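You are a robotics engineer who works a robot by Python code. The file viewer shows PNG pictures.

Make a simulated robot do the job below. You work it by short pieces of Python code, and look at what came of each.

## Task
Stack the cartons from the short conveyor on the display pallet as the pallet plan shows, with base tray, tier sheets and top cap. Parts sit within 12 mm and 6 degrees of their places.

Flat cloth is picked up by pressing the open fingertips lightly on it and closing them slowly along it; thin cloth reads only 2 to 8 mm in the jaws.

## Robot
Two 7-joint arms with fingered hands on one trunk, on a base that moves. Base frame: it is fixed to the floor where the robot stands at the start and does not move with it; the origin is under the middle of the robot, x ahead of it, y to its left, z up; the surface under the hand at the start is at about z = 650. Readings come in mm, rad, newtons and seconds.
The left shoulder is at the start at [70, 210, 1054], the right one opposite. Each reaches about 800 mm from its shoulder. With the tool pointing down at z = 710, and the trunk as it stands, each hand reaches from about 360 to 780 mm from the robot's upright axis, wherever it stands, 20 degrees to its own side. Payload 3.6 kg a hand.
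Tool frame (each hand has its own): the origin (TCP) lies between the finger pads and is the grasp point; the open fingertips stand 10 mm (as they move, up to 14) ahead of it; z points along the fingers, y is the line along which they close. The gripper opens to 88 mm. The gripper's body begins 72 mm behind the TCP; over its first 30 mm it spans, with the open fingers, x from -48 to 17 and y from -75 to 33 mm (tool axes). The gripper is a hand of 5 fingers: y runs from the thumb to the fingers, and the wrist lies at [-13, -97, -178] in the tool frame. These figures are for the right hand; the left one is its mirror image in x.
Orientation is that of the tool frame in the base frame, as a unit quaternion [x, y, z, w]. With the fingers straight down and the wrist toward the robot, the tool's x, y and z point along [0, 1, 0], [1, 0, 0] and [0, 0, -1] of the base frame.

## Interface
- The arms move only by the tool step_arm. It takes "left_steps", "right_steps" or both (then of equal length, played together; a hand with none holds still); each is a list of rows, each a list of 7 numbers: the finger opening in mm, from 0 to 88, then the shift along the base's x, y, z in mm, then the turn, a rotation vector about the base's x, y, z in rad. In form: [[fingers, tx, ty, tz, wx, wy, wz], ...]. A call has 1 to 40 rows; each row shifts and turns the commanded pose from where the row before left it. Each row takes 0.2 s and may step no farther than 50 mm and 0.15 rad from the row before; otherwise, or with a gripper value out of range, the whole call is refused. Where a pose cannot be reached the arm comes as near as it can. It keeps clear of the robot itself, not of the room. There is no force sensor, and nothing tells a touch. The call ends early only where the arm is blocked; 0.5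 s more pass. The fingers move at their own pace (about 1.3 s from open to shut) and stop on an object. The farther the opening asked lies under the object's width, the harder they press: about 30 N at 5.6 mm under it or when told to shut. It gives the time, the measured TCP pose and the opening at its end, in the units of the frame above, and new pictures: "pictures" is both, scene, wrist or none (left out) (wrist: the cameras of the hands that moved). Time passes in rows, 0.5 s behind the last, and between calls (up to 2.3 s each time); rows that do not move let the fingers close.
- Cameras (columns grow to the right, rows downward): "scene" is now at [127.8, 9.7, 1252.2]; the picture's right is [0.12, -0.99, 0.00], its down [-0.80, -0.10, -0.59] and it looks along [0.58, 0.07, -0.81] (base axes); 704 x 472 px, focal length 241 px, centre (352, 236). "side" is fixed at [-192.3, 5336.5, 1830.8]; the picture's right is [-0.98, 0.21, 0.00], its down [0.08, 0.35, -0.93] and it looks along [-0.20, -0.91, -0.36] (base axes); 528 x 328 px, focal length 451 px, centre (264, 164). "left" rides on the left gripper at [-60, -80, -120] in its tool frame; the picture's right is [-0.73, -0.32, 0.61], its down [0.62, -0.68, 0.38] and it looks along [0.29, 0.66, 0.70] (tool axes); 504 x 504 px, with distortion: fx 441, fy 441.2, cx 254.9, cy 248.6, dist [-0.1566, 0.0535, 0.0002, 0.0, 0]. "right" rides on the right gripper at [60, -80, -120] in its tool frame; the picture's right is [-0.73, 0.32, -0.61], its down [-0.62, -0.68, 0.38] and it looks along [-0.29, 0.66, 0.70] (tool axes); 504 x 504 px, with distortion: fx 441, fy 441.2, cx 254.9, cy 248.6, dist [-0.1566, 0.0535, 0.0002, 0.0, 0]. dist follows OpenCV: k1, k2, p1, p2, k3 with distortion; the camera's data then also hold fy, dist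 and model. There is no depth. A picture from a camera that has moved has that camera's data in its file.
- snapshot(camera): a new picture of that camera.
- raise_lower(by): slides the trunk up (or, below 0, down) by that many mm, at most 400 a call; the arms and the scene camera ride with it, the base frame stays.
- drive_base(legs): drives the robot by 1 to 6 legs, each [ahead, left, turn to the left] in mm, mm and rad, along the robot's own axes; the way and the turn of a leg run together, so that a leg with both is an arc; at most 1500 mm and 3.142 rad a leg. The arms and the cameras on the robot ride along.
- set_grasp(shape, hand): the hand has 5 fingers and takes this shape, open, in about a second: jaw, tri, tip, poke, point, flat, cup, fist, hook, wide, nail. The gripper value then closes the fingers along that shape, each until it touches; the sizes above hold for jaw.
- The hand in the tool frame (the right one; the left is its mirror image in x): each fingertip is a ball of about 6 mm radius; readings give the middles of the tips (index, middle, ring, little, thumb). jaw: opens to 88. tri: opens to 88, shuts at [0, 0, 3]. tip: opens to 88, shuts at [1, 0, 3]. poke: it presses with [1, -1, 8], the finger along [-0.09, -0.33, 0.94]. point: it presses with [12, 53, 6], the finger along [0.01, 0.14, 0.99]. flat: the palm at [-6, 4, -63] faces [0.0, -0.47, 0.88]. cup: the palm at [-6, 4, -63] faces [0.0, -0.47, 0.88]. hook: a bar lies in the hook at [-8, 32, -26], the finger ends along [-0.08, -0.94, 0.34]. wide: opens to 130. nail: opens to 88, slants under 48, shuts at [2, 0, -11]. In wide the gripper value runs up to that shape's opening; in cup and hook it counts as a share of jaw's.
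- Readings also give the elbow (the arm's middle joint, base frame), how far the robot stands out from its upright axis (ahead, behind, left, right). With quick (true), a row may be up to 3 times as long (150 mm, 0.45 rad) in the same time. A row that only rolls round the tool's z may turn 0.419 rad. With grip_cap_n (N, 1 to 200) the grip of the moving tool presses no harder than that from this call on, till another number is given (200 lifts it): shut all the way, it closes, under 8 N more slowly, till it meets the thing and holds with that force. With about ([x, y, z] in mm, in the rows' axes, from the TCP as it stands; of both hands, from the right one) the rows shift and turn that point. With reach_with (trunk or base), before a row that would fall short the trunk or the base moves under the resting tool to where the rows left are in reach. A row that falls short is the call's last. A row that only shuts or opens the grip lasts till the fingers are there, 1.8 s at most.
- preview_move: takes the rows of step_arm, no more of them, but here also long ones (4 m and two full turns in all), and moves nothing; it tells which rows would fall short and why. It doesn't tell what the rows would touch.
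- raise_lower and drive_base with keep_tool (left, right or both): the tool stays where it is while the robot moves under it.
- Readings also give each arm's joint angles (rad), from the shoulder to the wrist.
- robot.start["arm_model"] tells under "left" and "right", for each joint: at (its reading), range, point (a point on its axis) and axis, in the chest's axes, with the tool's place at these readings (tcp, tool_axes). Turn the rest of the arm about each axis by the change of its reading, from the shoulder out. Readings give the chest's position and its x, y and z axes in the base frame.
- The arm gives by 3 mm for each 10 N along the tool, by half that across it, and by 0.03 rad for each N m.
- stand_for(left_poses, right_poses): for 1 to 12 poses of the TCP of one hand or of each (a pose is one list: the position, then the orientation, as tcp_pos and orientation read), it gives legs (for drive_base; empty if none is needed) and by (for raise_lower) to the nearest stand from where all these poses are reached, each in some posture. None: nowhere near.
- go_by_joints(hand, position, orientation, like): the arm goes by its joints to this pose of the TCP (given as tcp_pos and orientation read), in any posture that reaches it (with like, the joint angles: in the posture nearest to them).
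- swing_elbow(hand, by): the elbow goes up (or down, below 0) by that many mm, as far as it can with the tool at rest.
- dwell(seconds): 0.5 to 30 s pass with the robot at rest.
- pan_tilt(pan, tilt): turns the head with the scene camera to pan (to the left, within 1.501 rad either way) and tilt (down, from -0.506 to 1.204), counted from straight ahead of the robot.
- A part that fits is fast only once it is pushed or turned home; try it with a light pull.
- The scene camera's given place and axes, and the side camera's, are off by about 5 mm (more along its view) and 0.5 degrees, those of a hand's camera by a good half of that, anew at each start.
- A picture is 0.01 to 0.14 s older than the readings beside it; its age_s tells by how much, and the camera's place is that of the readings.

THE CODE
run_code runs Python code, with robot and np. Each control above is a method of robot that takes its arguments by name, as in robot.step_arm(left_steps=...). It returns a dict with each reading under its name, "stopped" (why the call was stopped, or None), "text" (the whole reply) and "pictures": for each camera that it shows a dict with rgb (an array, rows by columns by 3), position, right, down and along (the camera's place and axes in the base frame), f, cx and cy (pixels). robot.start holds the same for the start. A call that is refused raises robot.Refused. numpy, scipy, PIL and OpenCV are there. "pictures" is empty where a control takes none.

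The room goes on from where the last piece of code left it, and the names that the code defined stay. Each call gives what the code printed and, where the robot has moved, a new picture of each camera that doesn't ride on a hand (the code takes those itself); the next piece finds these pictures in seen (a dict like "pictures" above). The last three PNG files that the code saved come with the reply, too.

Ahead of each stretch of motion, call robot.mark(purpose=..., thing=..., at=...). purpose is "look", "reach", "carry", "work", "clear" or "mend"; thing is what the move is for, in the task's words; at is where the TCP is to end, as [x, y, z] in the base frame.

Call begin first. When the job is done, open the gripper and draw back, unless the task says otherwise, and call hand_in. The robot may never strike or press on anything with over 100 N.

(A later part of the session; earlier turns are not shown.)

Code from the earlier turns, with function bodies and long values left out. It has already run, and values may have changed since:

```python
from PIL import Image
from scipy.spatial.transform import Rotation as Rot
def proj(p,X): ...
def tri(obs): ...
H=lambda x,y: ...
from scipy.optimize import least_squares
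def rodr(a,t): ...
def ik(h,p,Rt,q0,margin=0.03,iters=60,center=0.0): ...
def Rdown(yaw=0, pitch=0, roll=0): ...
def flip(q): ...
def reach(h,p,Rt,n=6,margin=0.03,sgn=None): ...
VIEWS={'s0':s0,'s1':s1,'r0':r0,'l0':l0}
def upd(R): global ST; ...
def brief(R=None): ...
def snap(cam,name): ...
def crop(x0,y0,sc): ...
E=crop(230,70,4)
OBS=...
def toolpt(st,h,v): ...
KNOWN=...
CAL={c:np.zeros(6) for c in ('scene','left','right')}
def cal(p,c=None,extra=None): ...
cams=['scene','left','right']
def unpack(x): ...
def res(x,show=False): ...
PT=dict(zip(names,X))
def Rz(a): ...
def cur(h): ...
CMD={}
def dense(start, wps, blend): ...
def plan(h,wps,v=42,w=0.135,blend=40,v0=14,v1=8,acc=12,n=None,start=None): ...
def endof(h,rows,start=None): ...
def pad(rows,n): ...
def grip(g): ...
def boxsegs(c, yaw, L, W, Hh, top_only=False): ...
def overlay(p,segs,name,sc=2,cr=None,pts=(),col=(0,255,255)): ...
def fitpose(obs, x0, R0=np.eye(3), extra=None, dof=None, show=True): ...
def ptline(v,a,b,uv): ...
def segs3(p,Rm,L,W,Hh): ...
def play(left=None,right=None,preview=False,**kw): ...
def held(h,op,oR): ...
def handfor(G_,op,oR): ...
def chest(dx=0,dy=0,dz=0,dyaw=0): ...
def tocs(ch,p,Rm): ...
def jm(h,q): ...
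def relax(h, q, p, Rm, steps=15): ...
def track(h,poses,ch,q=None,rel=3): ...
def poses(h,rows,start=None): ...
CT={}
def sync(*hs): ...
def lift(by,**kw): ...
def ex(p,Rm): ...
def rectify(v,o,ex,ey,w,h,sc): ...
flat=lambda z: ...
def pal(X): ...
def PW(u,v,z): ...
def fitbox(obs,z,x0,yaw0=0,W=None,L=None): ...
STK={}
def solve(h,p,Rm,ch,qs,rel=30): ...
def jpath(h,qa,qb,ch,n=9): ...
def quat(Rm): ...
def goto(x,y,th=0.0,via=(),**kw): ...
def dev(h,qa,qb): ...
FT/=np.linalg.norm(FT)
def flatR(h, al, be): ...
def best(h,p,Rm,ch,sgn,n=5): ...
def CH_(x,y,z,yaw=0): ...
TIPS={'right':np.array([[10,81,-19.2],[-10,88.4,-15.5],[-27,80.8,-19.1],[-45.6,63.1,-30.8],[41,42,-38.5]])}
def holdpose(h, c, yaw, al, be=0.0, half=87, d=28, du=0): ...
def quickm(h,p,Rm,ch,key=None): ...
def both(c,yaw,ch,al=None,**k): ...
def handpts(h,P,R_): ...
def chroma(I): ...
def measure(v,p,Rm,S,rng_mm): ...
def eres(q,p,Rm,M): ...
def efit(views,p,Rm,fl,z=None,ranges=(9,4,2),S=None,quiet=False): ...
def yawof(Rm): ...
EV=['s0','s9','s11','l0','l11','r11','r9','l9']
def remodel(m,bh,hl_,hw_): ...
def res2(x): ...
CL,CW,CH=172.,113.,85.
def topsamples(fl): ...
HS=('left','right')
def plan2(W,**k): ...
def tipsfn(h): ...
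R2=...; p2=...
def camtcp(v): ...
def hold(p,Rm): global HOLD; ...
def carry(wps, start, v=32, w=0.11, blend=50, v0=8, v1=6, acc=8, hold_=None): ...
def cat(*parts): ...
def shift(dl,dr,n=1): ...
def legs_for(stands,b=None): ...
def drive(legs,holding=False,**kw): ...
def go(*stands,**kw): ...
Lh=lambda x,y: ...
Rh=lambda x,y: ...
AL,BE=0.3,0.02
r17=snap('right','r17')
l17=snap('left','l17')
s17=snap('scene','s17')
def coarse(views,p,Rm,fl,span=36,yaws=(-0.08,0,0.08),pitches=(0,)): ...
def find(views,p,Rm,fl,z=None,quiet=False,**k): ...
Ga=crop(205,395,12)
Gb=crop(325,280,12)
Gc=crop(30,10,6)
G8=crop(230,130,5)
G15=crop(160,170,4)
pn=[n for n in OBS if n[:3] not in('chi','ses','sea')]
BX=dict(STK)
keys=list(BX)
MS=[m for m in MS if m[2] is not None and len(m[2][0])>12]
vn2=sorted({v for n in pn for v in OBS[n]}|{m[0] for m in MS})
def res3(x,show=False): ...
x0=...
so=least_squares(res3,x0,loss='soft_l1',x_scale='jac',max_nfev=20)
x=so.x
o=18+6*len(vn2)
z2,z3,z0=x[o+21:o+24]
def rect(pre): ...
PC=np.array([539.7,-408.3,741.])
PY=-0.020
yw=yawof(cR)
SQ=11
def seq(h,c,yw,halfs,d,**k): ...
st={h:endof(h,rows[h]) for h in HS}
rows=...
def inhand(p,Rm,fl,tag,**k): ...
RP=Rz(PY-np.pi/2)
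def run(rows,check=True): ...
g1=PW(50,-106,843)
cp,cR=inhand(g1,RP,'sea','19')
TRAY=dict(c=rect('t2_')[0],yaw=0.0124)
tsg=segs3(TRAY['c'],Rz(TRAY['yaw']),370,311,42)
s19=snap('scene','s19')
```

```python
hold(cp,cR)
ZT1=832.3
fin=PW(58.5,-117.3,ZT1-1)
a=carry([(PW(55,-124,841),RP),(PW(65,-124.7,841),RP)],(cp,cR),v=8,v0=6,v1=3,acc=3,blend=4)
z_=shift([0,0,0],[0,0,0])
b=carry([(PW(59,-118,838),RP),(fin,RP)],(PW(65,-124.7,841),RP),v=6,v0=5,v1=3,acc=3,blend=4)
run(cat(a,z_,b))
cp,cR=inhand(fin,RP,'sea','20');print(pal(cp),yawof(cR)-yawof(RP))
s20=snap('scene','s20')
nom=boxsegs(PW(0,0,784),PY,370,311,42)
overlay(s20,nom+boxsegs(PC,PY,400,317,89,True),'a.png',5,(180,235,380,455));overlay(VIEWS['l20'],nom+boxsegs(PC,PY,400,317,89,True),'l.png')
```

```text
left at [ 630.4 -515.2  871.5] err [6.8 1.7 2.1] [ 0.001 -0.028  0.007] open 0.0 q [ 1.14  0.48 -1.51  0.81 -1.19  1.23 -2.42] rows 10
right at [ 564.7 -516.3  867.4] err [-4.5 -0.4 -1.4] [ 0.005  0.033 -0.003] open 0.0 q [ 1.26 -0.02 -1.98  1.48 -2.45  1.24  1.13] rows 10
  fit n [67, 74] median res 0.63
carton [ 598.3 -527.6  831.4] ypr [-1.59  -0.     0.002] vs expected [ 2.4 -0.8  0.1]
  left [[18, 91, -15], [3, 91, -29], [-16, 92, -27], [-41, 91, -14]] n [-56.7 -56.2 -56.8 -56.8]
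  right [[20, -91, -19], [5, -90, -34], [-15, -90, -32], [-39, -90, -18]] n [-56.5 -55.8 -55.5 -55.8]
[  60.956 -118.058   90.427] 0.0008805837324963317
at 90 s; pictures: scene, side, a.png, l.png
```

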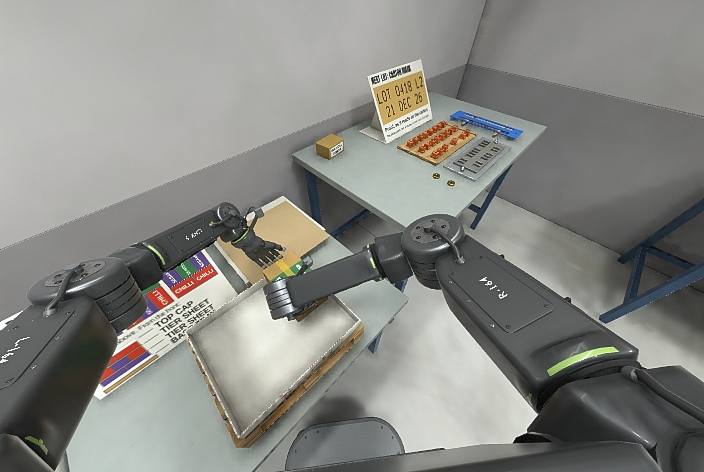

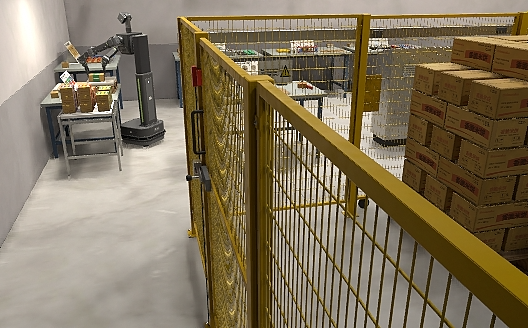

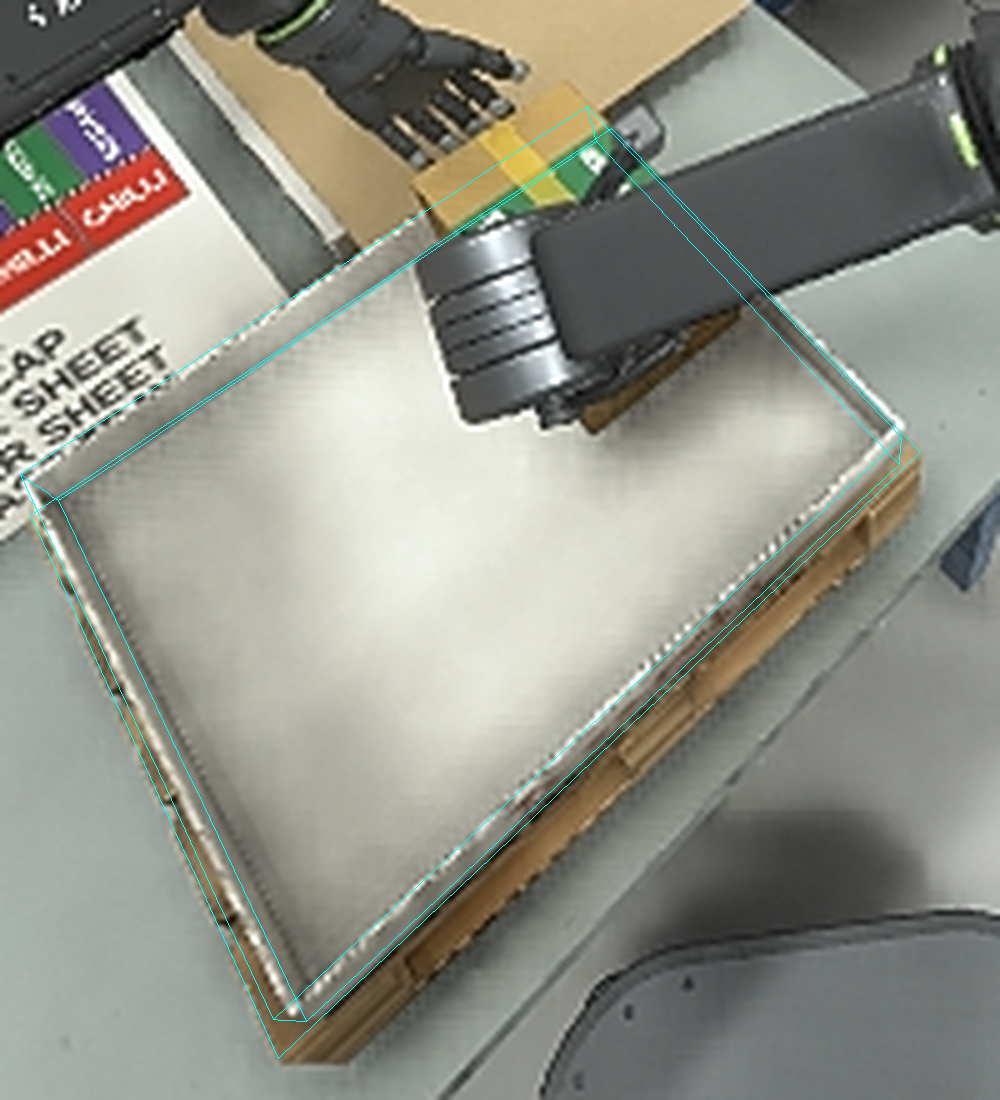

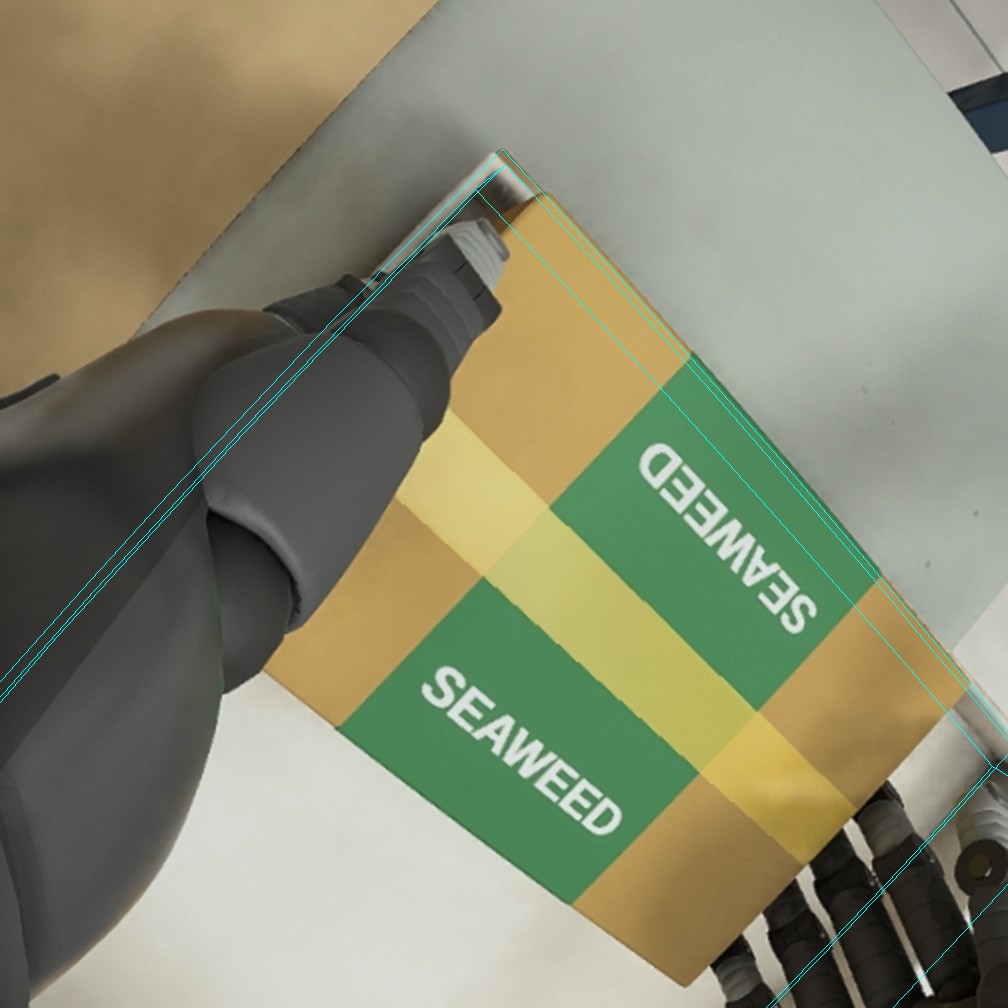

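```python
PLACED={}
def rel(p,Rm,frm,to):
    # pose given for the robot at stand frm -> same pose on the robot at stand to
    Rr=Rz(to[2]-frm[2]);return Rr@(np.array(p)-[frm[0],frm[1],0])+[to[0],to[1],0],Rr@Rm
def prepick(h,c,yw,stand,ztip,al,dz=0):
    p,Rm=holdpose(h,[c[0],c[1],ztip-dz],yw,al,BE,half=86+24,d=0,du=5)
    return rel(p,Rm,stand,ST['robot x, y, heading'])
def release_to(cR,nxt,out=(19,19),up=60,v=40):
    ey=Rz(yawof(cR))@[0,1,0];W={}
    for h,sg,o in (('left',1,out[0]),('right',-1,out[1])):
        p,Rm=CMD[h]['p'],CMD[h]['R']
        W[h]=[(p+sg*o*ey,Rm),(p+sg*(o+3)*ey+[0,0,up],Rm),nxt[h]]
    a={h:plan(h,W[h][:1],v=11,v0=8,v1=11,n=2) for h in HS};st={h:endof(h,a[h]) for h in HS}
    n=max(len(plan(h,W[h][1:],start=st[h],v=v,blend=30,v0=18,v1=12)) for h in HS)
    b={h:plan(h,W[h][1:],start=st[h],v=v,blend=30,v0=18,v1=12,n=n) for h in HS}
    return run(cat(a,b))
PLACED['L1R']=(cp,cR,'sea')
c,yw=STK['chiL'];stand=(70,390,0)
print(both(c,yw,CH_(*stand[:2],1247),0.3,d=35),both(c+[0,0,60],yw,CH_(*stand[:2],1247),0.3,d=0))
robot.mark(purpose="clear",thing="seaweed carton",at=list(prepick('right',c,yw,stand,945,0.3)[0]))
release_to(cR,{h:prepick(h,c,yw,stand,945,0.3) for h in HS})
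s21=snap('scene','s21');l21=snap('left','l21');r21=snap('right','r21')
p_,R_=find([s21,l21,r21],cp,cR,'sea',span=9,yaws=(0,));print(pal(p_),yawof(R_)-yawof(RP));PLACED['L1R']=(p_,R_,'sea')
overlay(s21,nom+boxsegs(PC,PY,400,317,89,True),'a.png',5,(180,235,380,455));overlay(l21,nom+boxsegs(PC,PY,400,317,89,True),'l.png');overlay(r21,nom+boxsegs(PC,PY,400,317,89,True),'r.png')
robot.mark(purpose="reach",thing="chilli carton",at=list(holdpose('right',c,yw,AL,BE,d=35)[0]))
go((60,-60,0),stand)
```

```text
[0.54, 0.51] [0.38, 0.45]
left at [ 632.4 -440.  1017.9] err [-0.4  1.1  1.4] [ 0.005  0.    -0.003] open 0.0 q [ 1.4   1.19 -1.63  1.92 -1.55  0.87 -0.93] rows 13
right at [ 559.5 -544.  1017.6] err [-1.4 -1.4  1.1] [-0.002  0.003  0.001] open 0.0 q [ 1.71  0.36 -2.01  1.74 -1.73  0.66 -0.21] rows 13
  fit n [92, 76, 71] median res 0.48
[  60.544 -116.597   92.906] 0.0013037514084768276
clearance 37
STOPPED stopped in leg 2: the robot was blocked (the scanner: something stands in the base's way); the commanded pose is now the measured one
base [67.9, 96.5, -0.01] t 100.9
Traceback (most recent call last):
  File "code54", line 27, in <module>
    go((60,-60,0),stand)
    ~~^^^^^^^^^^^^^^^^^^
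  File "code44", line 27, in go
    return drive(legs,**kw)
  File "code44", line 22, in drive
    if R['stopped']: raise RuntimeError(R['text'])
                     ^^^^^^^^^^^^^^^^^^^^^^^^^^^^^
RuntimeError: time: 100.9
left_tcp_pos: [576.5, 294.2, 1017.5]
left_orientation: [0.063, 0.845, -0.513, 0.135]
left_opening: 0.0
left_shape: flat
left_fingertips: [[-10.9, 81.3, -21.6], [9.5, 88.7, -15.4], [27.2, 81.4, -19.5], [45.9, 63.0, -30.1], [-34.0, 46.7, -40.7]]
left_joint angles: [1.396, 1.192, -1.634, 1.916, -1.55, 0.866, -0.932]
left_elbow: [279.5, 578.4, 1236.2]
right_tcp_pos: [581.8, 170.1, 1017.5]
right_orientation: [0.842, 0.094, 0.115, -0.519]
right_opening: 0.0
right_shape: flat
right_fingertips: [[10.3, 80.5, -20.0], [-8.7, 88.6, -16.3], [-28.0, 81.0, -19.8], [-46.3, 63.2, -31.1], [33.7, 47.0, -39.9]]
right_joint angles: [1.703, 0.361, -2.007, 1.74, -1.726, 0.656, -0.209]
right_elbow: [427.3, -200.7, 1288.2]
trunk travel left (down, up): [-796.0, 144.0]
robot x, y, heading: [67.9, 96.5, -0.01]
stands out: [567.0, 267.0, 553.0, 361.0]
chest position: [70.2, 96.3, 1261.0]
chest axes: [[1.0, -0.008, -0.0029], [0.008, 1.0, -0.001], [0.003, 0.001, 1.0]]
head pan, tilt: [-0.099, 0.85]
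stopped in leg 2: the robot was blocked (the scanner: something stands in the base's way); the commanded pose is now the measured one
at 101 s; pictures: scene, side, a.png, l.png, r.png
```

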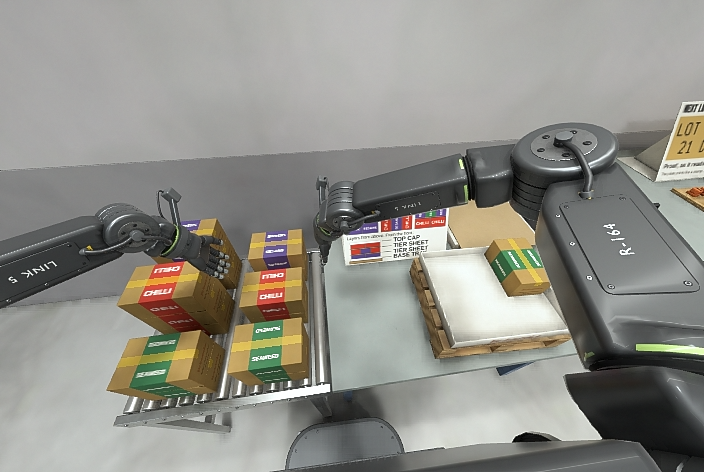

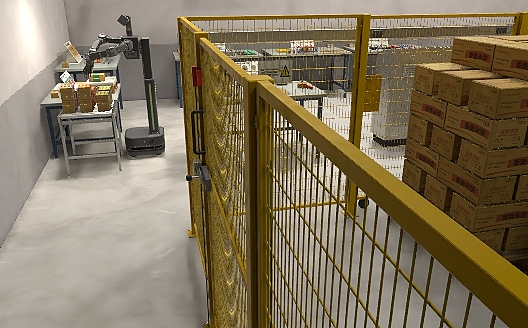

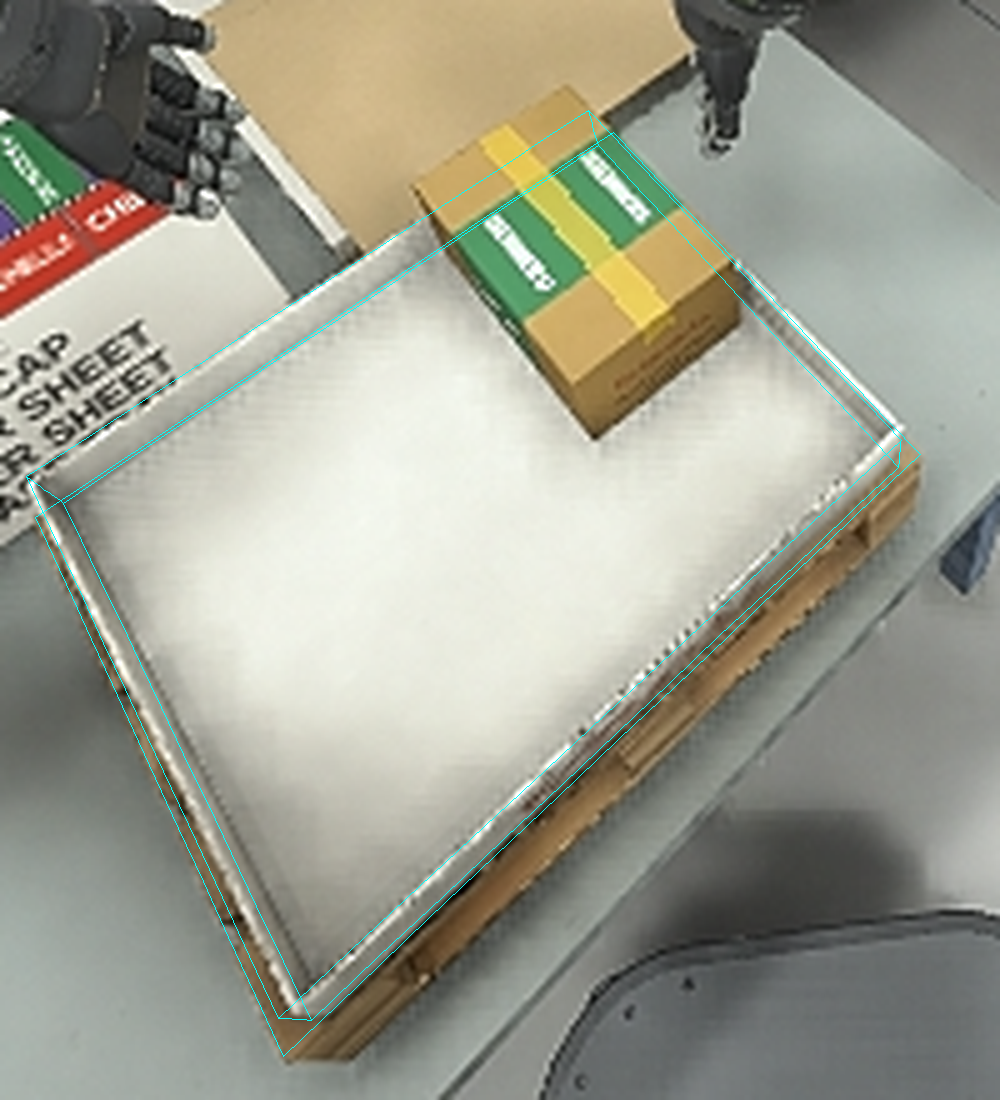

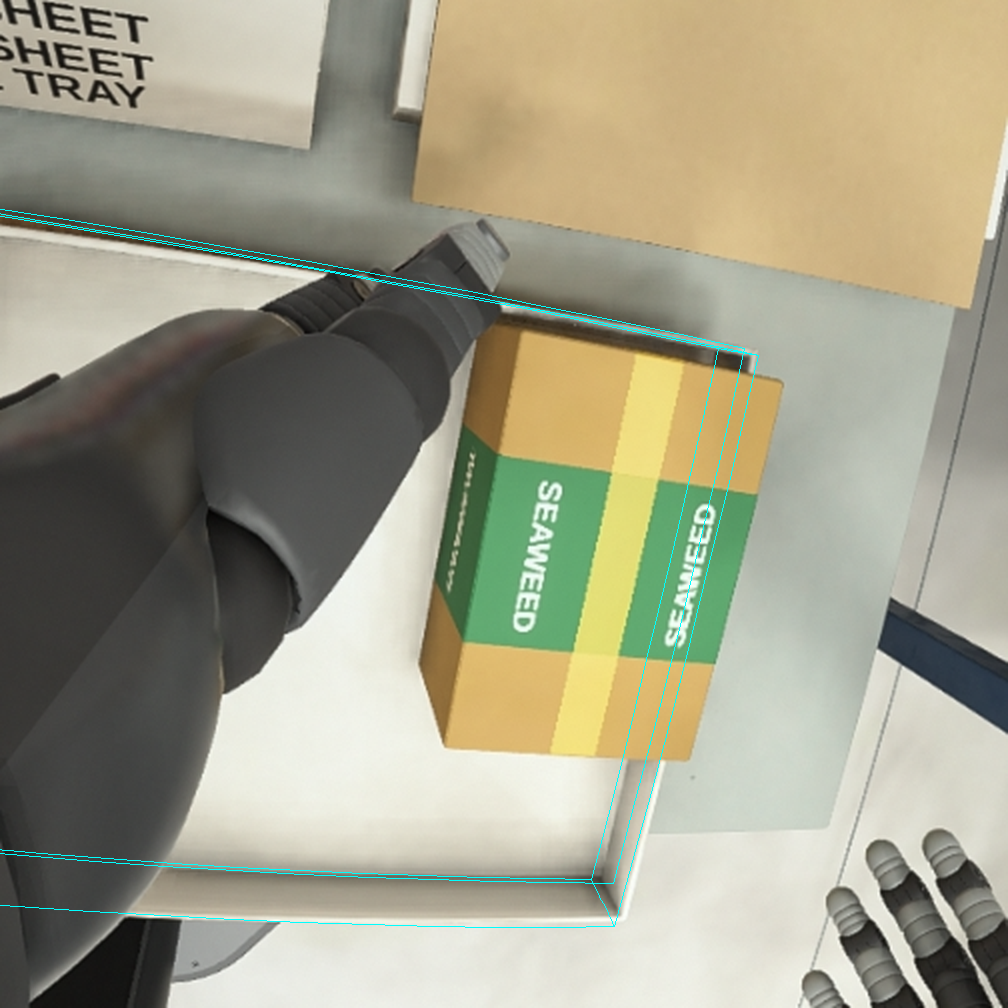

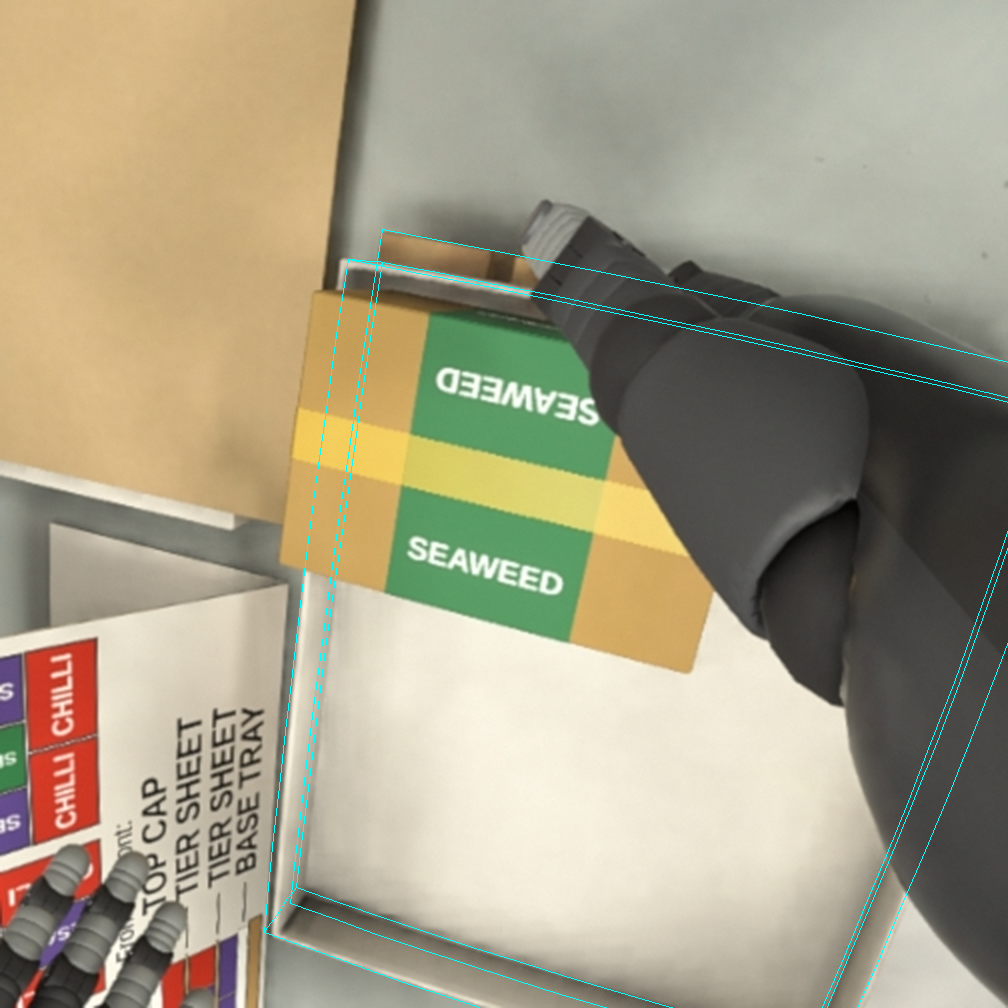

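```python
def go(*stands,**kw):
    legs,cl=legs_for(stands);print('clearance',round(cl))
    assert cl>kw.pop('need',52)
    return drive(legs,**kw)
go((35,110,0),(40,390,0),need=25)
def look_stack(key,tag,level):
    c,yw=STK[key];c=np.array([c[0],c[1],651.2+85*level])
    vs=[snap(k,k[0]+tag) for k in ('scene','left','right')]
    p,Rm=find(vs,c,Rz(yw),key[:3],span=15,yaws=(-0.04,0,0.04));print(key,p.round(1),Rot.from_matrix(Rm).as_euler('ZYX').round(3),'vs',(p-c).round(1))
    assert abs(p[2]-c[2])<5
    STK[key]=(p,yawof(Rm));return p,yawof(Rm)
c,yw=look_stack('chiL','22',3)
```

```text
clearance 36
base [36.5, 386.8, 0.008] t 103.6
  fit n [92, 78, 80] median res 0.83
chiL [585.9 529.3 908.5] [0.042 0.001 0.004] vs [0.2 0.6 2.3]
at 104 s; pictures: scene, side
```

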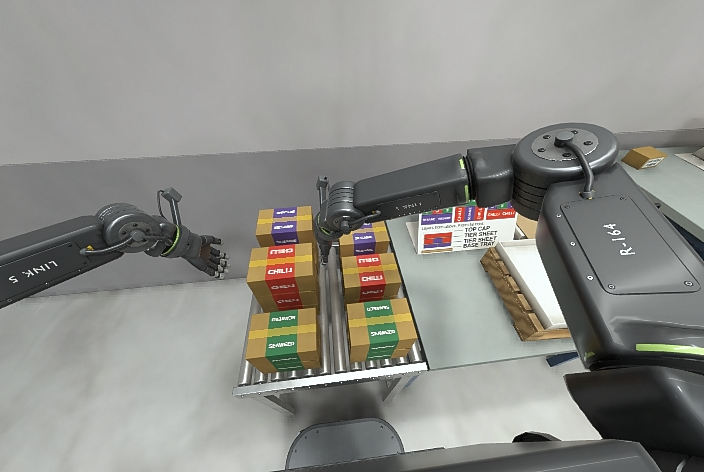

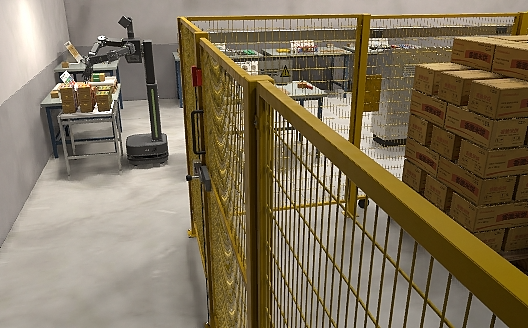

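```python
def pick(c,yw,fl,tag,al=0.3,d=35,up=(0,0,45),sq=11,du=5,be=None,dd=None):
    be=be or {h:BE for h in HS};dd=dd or {h:d for h in HS}
    hp=lambda h,x,dz=0:holdpose(h,np.array(c)+[0,0,dz],yw,al,be[h],half=86+x,d=dd[h],du=du)
    rows=plan2({h:[hp(h,18,dd[h]+22),hp(h,12,4),hp(h,4)] for h in HS},v=36,blend=[35,8],v1=9)
    st={h:endof(h,rows[h]) for h in HS}
    sqz={h:plan(h,[hp(h,-sq)],start=st[h],v=8,v0=6,v1=4,n=3) for h in HS}
    up=np.array(up,float)
    lf={h:plan(h,[(st[h]['p']+[0,0,min(up[2],30)],),(st[h]['p']+up+[0,0,1e-3],)],start=st[h],v=30,v0=7,v1=8,acc=9,blend=20) for h in HS}
    rows=cat(rows,sqz,shift([0,0,0],[0,0,0]));k=len(rows['left'])
    R=robot.preview_move(left_steps=cat(rows,lf)['left'][:40],right_steps=cat(rows,lf)['right'][:40])
    if not R['text'].startswith('every'): print(R['text']);raise RuntimeError('out of reach')
    play(**rows)
    return lf,up
def lift_it(lf,up,c,yw,fl,tag,name,at):
    robot.mark(purpose="carry",thing=name,at=[float(x) for x in at])
    play(**lf);cp,cR=inhand(np.array(c)+up,Rz(yw),fl,tag);hold(cp,cR);return cp,cR
NAME=dict(sea='seaweed carton',chi='chilli carton',ses='sesame carton')
def tcp_at(c,yaw,al=0.3): return holdpose('right',c,yaw,al,BE,half=75,d=35,du=5)[0]
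lf,up=pick(c,yw,'chi','23')
cp,cR=lift_it(lf,up,c,yw,'chi','23',NAME['chi'],tcp_at(PW(58.5,0,832),PY-np.pi/2))
```

```text
left at [581.3 563.5 943.2] err [-0.5  7.2 -1.8] [ 0.016 -0.006  0.   ] open 80.8 q [ 1.3   0.98 -1.67  1.7  -1.62  0.75 -0.94] rows 9
right at [585.1 498.7 941.6] err [ 1.  -3.3 -3.4] [-0.02  -0.001 -0.   ] open 0.0 q [ 1.54  0.2  -2.02  1.44 -1.72  0.61 -0.31] rows 9
left at [581.9 565.9 988.5] err [ 0.1  9.6 -1.5] [ 0.021 -0.004 -0.   ] open 0.1 q [ 1.36  1.02 -1.64  1.76 -1.6   0.84 -0.91] rows 4
right at [585.2 499.4 986.5] err [ 1.1 -2.6 -3.5] [-0.024  0.    -0.002] open 0.0 q [ 1.62  0.23 -1.98  1.51 -1.67  0.67 -0.32] rows 4
  fit n [75, 72] median res 0.78
carton [586.6 531.9 949.4] ypr [ 0.037 -0.003 -0.016] vs expected [ 0.7  2.6 -4.1]
  left [[25, 89, -16], [10, 91, -31], [-10, 88, -28], [-35, 90, -13]] n [-56.2 -57.8 -55.2 -57.4]
  right [[25, -89, -20], [9, -89, -34], [-10, -89, -32], [-34, -88, -17]] n [-56.2 -56.7 -56.  -54.3]
at 108 s; pictures: scene, side
```

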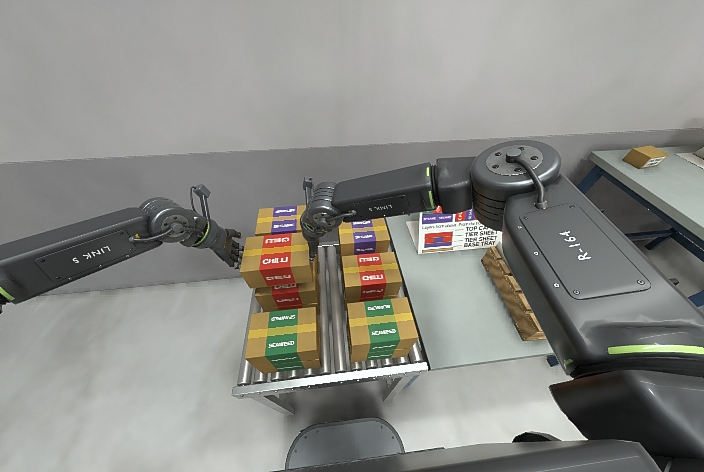

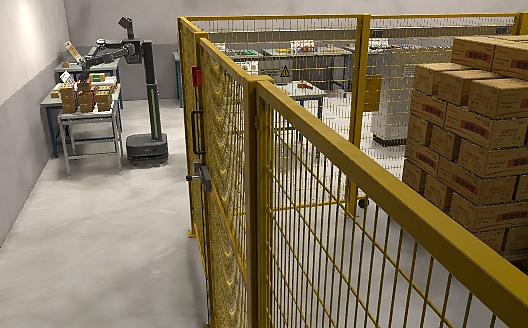

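```python
def haul(stands,cp,cR,fl,tag):
    for i,sd_ in enumerate(stands):
        T_=go(sd_,holding=True);cp,cR=T_(cp,cR)
        p2,R2=inhand(cp,cR,fl,tag+'ab'[i%2],pitches=(-0.1,0,0.1))
        slip=Rot.from_matrix(cR.T@R2).magnitude();dz=p2[2]-cp[2];cp,cR=p2,R2;hold(cp,cR)
        if slip>0.08 or dz<-7: print('SLIP',slip,dz);raise RuntimeError('slip')
    return cp,cR
cp,cR=haul([(38,30,0),(110,-180,-0.62)],cp,cR,'chi','24')
```

```text
clearance 67
base [38.6, 34.6, -0.006] t 121.5
  fit n [73, 75] median res 0.83
carton [585.6 168.6 942.4] ypr [ 0.025 -0.176 -0.009] vs expected [-5.1 -3.4 -7. ]
  left [[25, 91, -14], [8, 91, -27], [-12, 90, -20], [-33, 92, -2]] n [-56.2 -56.7 -55.2 -57.6]
  right [[25, -88, -18], [7, -89, -30], [-11, -88, -24], [-32, -88, -5]] n [-56.2 -56.7 -56.  -55.9]
SLIP 0.17334656365937326 -7.000796498118575
Traceback (most recent call last):
  File "code57", line 9, in <module>
    cp,cR=haul([(38,30,0),(110,-180,-0.62)],cp,cR,'chi','24')
          ~~~~^^^^^^^^^^^^^^^^^^^^^^^^^^^^^^^^^^^^^^^^^^^^^^^
  File "code57", line 7, in haul
    if slip>0.08 or dz<-7: print('SLIP',slip,dz);raise RuntimeError('slip')
                                                 ^^^^^^^^^^^^^^^^^^^^^^^^^^
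RuntimeError: slip
at 122 s; pictures: scene, side
```

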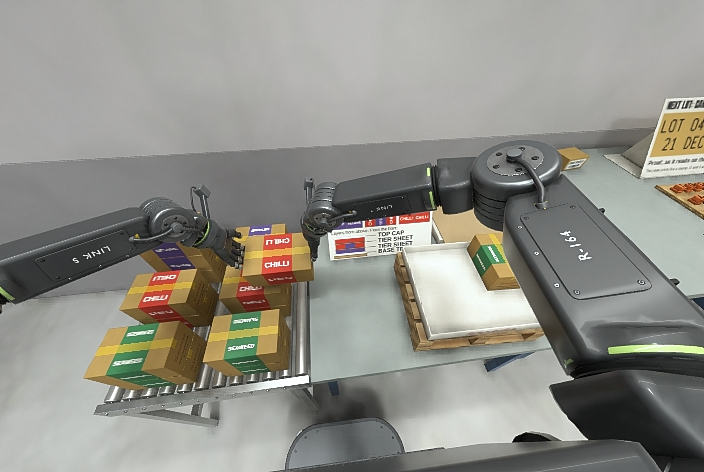

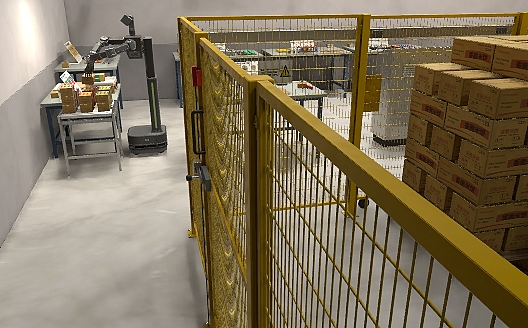

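```python
v_=(VIEWS['l24a'],VIEWS['r24a'])
cp,cR=efit(v_,[585.6,168.6,942.4],Rot.from_euler('ZYX',[0.025,-0.176,-0.009]).as_matrix(),'chi',ranges=(3,2));hold(cp,cR)
play(left=grip(70),right=grip(70))
cp,cR=inhand(cp,cR,'chi','25')
print(ST['left_fingertips'],ST['right_fingertips'],ST['time'])
```

```text
fit n [74, 75] median res 0.83
left at [585.3 203.  987.7] err [-1.   6.4 -2.3] [ 0.02  -0.002  0.005] open 0.1 q [ 1.36  1.02 -1.64  1.76 -1.6   0.84 -0.9 ] rows 1
right at [588.4 137.5 987.7] err [ 0.6 -4.7 -2.3] [-0.022  0.002 -0.006] open 80.7 q [ 1.62  0.23 -1.98  1.51 -1.68  0.67 -0.3 ] rows 1
  fit n [75, 73] median res 1.0
carton [584.9 168.6 941.6] ypr [ 0.028 -0.216 -0.011] vs expected [-0.7 -0.  -0.8]
  left [[24, 91, -14], [7, 89, -25], [-12, 90, -20], [-34, 91, 1]] n [-55.8 -54.5 -55.3 -56. ]
  right [[25, -89, -19], [7, -89, -30], [-12, -88, -23], [-33, -90, -5]] n [-56.2 -56.7 -56.  -57.6]
[[-8.9, 79.8, -20.6], [9.3, 87.7, -15.0], [27.4, 82.1, -18.9], [47.8, 62.4, -30.2], [-34.0, 46.7, -40.7]] [[9.6, 80.3, -20.8], [-9.3, 88.9, -16.8], [-27.4, 81.5, -20.0], [-46.7, 64.7, -30.7], [33.7, 47.0, -39.9]] 127.3
at 127 s; pictures: scene, side
```

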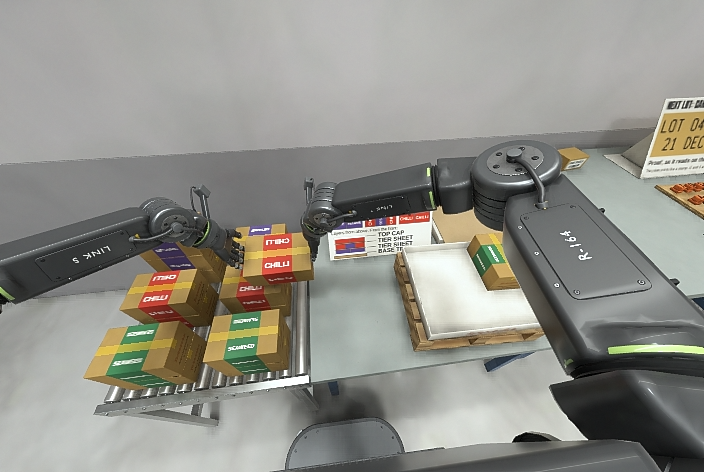

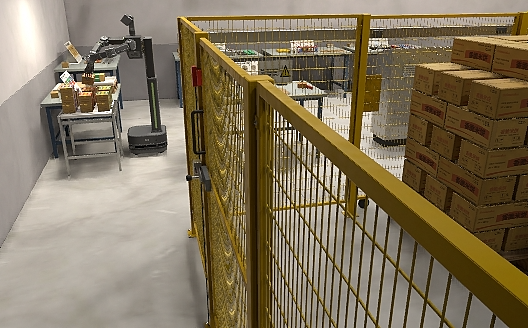

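```python
GV=0
def setg(rows,g): return {h:[[g]+r[1:] for r in rows[h]] for h in rows}
ey=cR@[0,1,0];W={}
for h,sg in (('left',1),('right',-1)):
    p,Rm=CMD[h]['p'],CMD[h]['R'];piv=p+Rm@TIPS[h][1];Rr=rodr(Rm@FT,0.0)
    Rr=Rz(sg*0.015)
    W[h]=[(piv+Rr@(p-piv)-sg*3*ey,Rr@Rm)]
rows=setg({h:plan(h,W[h],n=1) for h in HS},0)
play(**rows);hold(cp,cR)
t0=ST['time']
T_=go((110,-180,-0.62),holding=True);cp,cR=T_(cp,cR)
p2,R2=inhand(cp,cR,'chi','26',pitches=(-0.1,0,0.1));print(Rot.from_matrix(cR.T@R2).as_rotvec(),ST['time']-t0);cp,cR=p2,R2;hold(cp,cR)
```

```text
left at [586.6 202.6 987.8] err [-0.6  9.2 -2.2] [0.023 0.001 0.003] open 0.1 q [ 1.37  1.01 -1.64  1.76 -1.61  0.84 -0.88] rows 1
right at [589.3 137.6 988. ] err [ 0.8 -7.8 -1.9] [-0.026 -0.    -0.007] open 0.2 q [ 1.62  0.23 -1.99  1.51 -1.69  0.67 -0.27] rows 1
clearance 50
Traceback (most recent call last):
  File "code59", line 12, in <module>
    T_=go((110,-180,-0.62),holding=True);cp,cR=T_(cp,cR)
  File "code55", line 4, in go
    assert cl>kw.pop('need',52)
           ^^^^^^^^^^^^^^^^^^^^
AssertionError
at 128 s; pictures: scene, side
```

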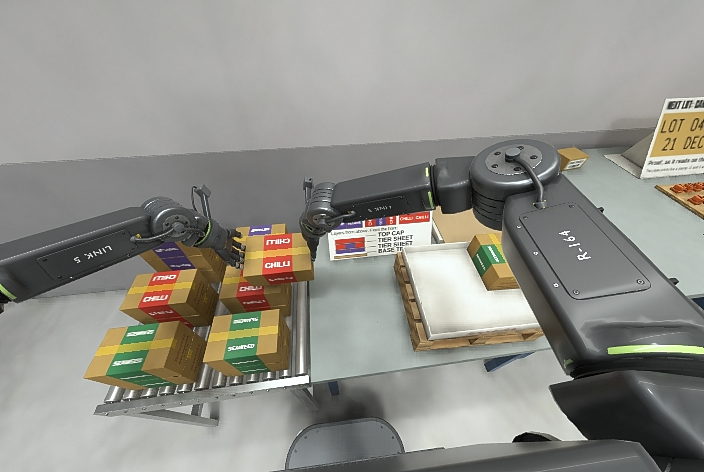

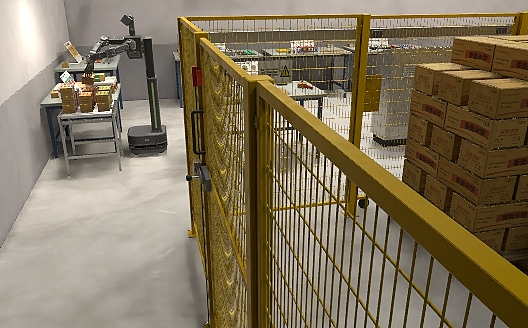

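```python
for sd_ in ((105,-215,-0.55),(100,-230,-0.55)): print(legs_for([sd_])[1],both(PW(58.5,0,832),PY-np.pi/2,CH_(*sd_[:2],1260,sd_[2]),0.1,d=35),both(PW(58.5,0,832),PY-np.pi/2,CH_(*sd_[:2],1260,sd_[2]),0.3,d=35))
t0=ST['time']
T_=go((110,-215,-0.58),holding=True);cp,cR=T_(cp,cR)
p2,R2=inhand(cp,cR,'chi','26',pitches=(-0.1,0,0.1));print(Rot.from_matrix(cR.T@R2).as_rotvec(),ST['time']-t0);cp,cR=p2,R2;hold(cp,cR)
```

```text
54.23383233324728 [-1.0, 0.28] [-1.0, 0.24]
55.74452147776918 [-1.0, 0.28] [0.1, 0.24]
clearance 53
base [109.9, -219.2, -0.584] t 131.2
  fit n [72, 70] median res 1.25
carton [ 640.7 -401.3  940.6] ypr [-0.549 -0.281  0.015] vs expected [ 0.1  4.1 -0.9]
  left [[26, 88, -18], [7, 89, -26], [-11, 89, -18], [-30, 88, 1]] n [-55.  -56.6 -56.9 -55.7]
  right [[24, -88, -15], [5, -89, -26], [-14, -89, -17], [-32, -84, 5]] n [-56.4 -57.3 -58.2 -53.3]
[ 0.026 -0.065  0.   ] 3.0
at 131 s; pictures: scene, side
```

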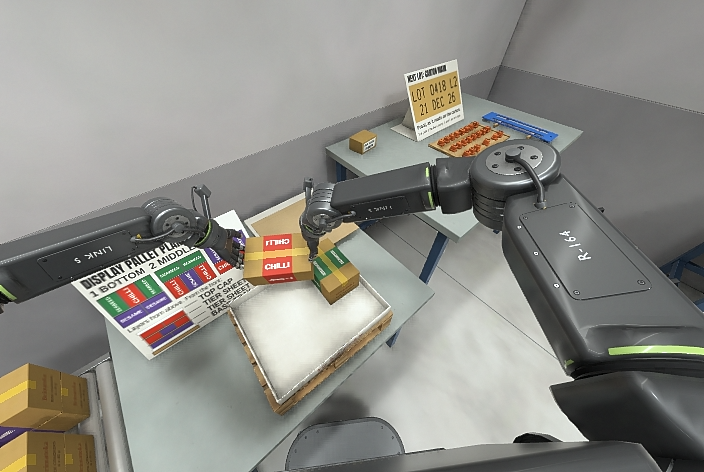

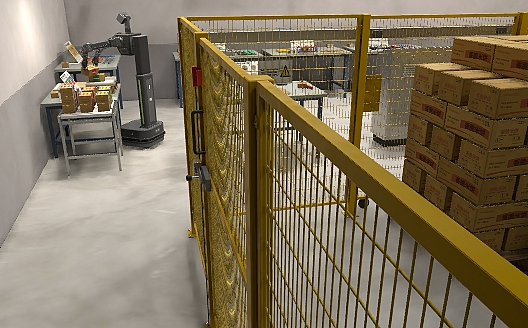

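```python
def run(rows,check=True,g=None):
    if g is not None: rows=setg(rows,g)
    if check:
        R=robot.preview_move(left_steps=rows['left'][:40],right_steps=rows['right'][:40])
        if not R['text'].startswith('every'): print(R['text']);raise RuntimeError('out of reach')
    return play(**rows)
Ry=lambda a:rodr(np.array([0,1.,0]),a)
piv=np.array([25,0,-16.5]);Rv=cR@Ry(0.285);cv=cp+cR@piv-Rv@piv
print(cv,Rot.from_matrix(Rv).as_euler('ZYX'))
hold(cv,Rv)
g1=PW(57,28,832+20+42)
rows=carry([(PW(62,26,935),Rz(-1.35)),(g1,RP)],(cv,Rv),v=30,blend=40,v1=8)
rows2=carry([(PW(57,27,852),RP),(PW(57,15,843),RP),(PW(57,4,831),RP)],(g1,RP),v=14,v1=4,acc=5,blend=8)
print([track(h,poses(h,cat(rows,rows2)[h]),chest())[:2] for h in HS])
print(robot.preview_move(left_steps=setg(cat(rows,rows2),0)['left'],right_steps=setg(cat(rows,rows2),0)['right'])['text'][:400])
```

```text
[ 643.807 -403.303  948.29 ] [-0.545  0.004  0.014]
[(np.float64(0.0), np.float64(0.24)), (np.float64(0.0), np.float64(0.22))]
every row is in reach
left fingertips at the last pose, as now bent (base frame): [[672.0, -429.0, 814.0], [673.0, -413.0, 800.0], [673.0, -394.0, 803.0], [673.0, -369.0, 817.0], [675.0, -440.0, 859.0]]
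right fingertips at the last pose, as now bent (base frame): [[510.0, -429.0, 816.0], [510.0, -413.0, 802.0], [510.0, -393.0, 804.0], [516.0, -369.0, 820.0], [509.0, -440.0, 861.0]]
at 131 s; pictures: scene, side
```

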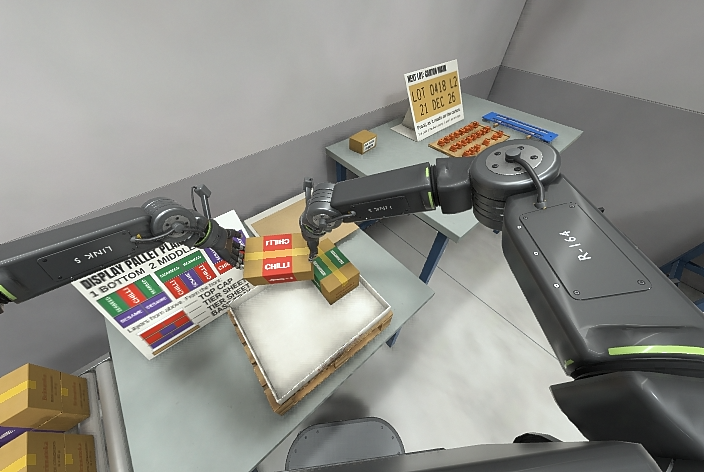

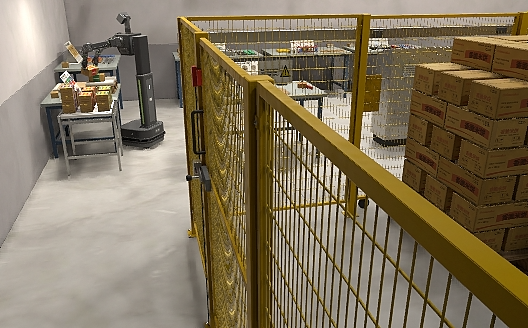

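```python
run(rows,check=False,g=0)
Rr=RP@Ry(-0.3);p2,R2=inhand(g1+RP@piv-Rr@piv,Rr,'chi','27',pitches=(-0.08,0,0.08))
th=-Rot.from_matrix(R2).as_euler('ZYX')[1]
Rv=R2@Ry(th);cv=p2+R2@piv-Rv@piv;print(pal(cv),th,Rot.from_matrix(Rv).as_euler('ZYX'))
assert th<0.45 and abs(pal(cv)[0]-57)<8
hold(cv,Rv)
e=np.array([-56.5,0,-85])-piv
def arc(t): d=-(Ry(-t)@e)+e; return PW(57,3.5-d[0],831.5+d[2])
run(carry([(arc(th)+[0,0,1],RP),(arc(th*2/3),RP),(arc(th/3),RP),(arc(0),RP)],(cv,Rv),v=14,v1=4,acc=5,blend=6),check=False,g=0)
cp,cR=inhand(arc(0),RP,'chi','28',pitches=(-0.08,0));print(pal(cp),yawof(cR)-yawof(RP))
Image.fromarray(np.hstack([VIEWS['l28']['rgb'],VIEWS['r28']['rgb']])).save('b.png')
```

```text
left at [ 627.  -374.8  935. ] err [ 7.9  8.4 -0.4] [-0.003 -0.033  0.016] open 0.1 q [ 1.31  0.66 -1.66  1.16 -1.11  1.25 -2.29] rows 13
right at [ 561.4 -377.7  932.9] err [-9.7  4.3 -3.1] [ 0.003  0.039 -0.001] open 80.7 q [ 1.38 -0.06 -1.91  1.64 -2.28  1.42  1.27] rows 13
  fit n [74, 78] median res 0.75
carton [ 591.6 -374.3  885.2] ypr [-1.573 -0.275  0.014] vs expected [-5.7  3.4 -0.7]
  left [[27, 89, -14], [7, 89, -25], [-10, 89, -18], [-30, 91, 3]] n [-53.5 -53.6 -53.6 -55.7]
  right [[26, -92, -10], [7, -90, -21], [-12, -90, -13], [-30, -86, 7]] n [-57.9 -55.8 -56.7 -55. ]
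[ 51.162  31.5   151.575] 0.27523033195054136 [-1.57  -0.     0.013]
left at [ 632.4 -405.7  883. ] err [7.6 6.2 9. ] [ 0.012 -0.076  0.011] open 80.5 q [ 1.22  0.42 -1.66  0.78 -1.11  1.26 -2.46] rows 7
right at [ 566.8 -404.   879.4] err [-10.    5.7   4.2] [ 0.022  0.049 -0.001] open 80.7 q [ 1.24 -0.02 -1.91  1.5  -2.36  1.33  1.17] rows 7
  fit n [70, 74] median res 0.81
carton [ 600.5 -407.4  829.5] ypr [-1.606  0.     0.001] vs expected [ 3.7 -1.5 -2. ]
  left [[23, 91, -3], [7, 91, -18], [-12, 90, -15], [-31, 85, 1]] n [-55.7 -56.1 -55.3 -50. ]
  right [[24, -92, -1], [9, -92, -15], [-12, -91, -12], [-32, -88, 4]] n [-54.2 -54.3 -53.8 -51.5]
[60.729  2.117 88.478] -0.015197548015886575
at 137 s; pictures: scene, side, b.png
```

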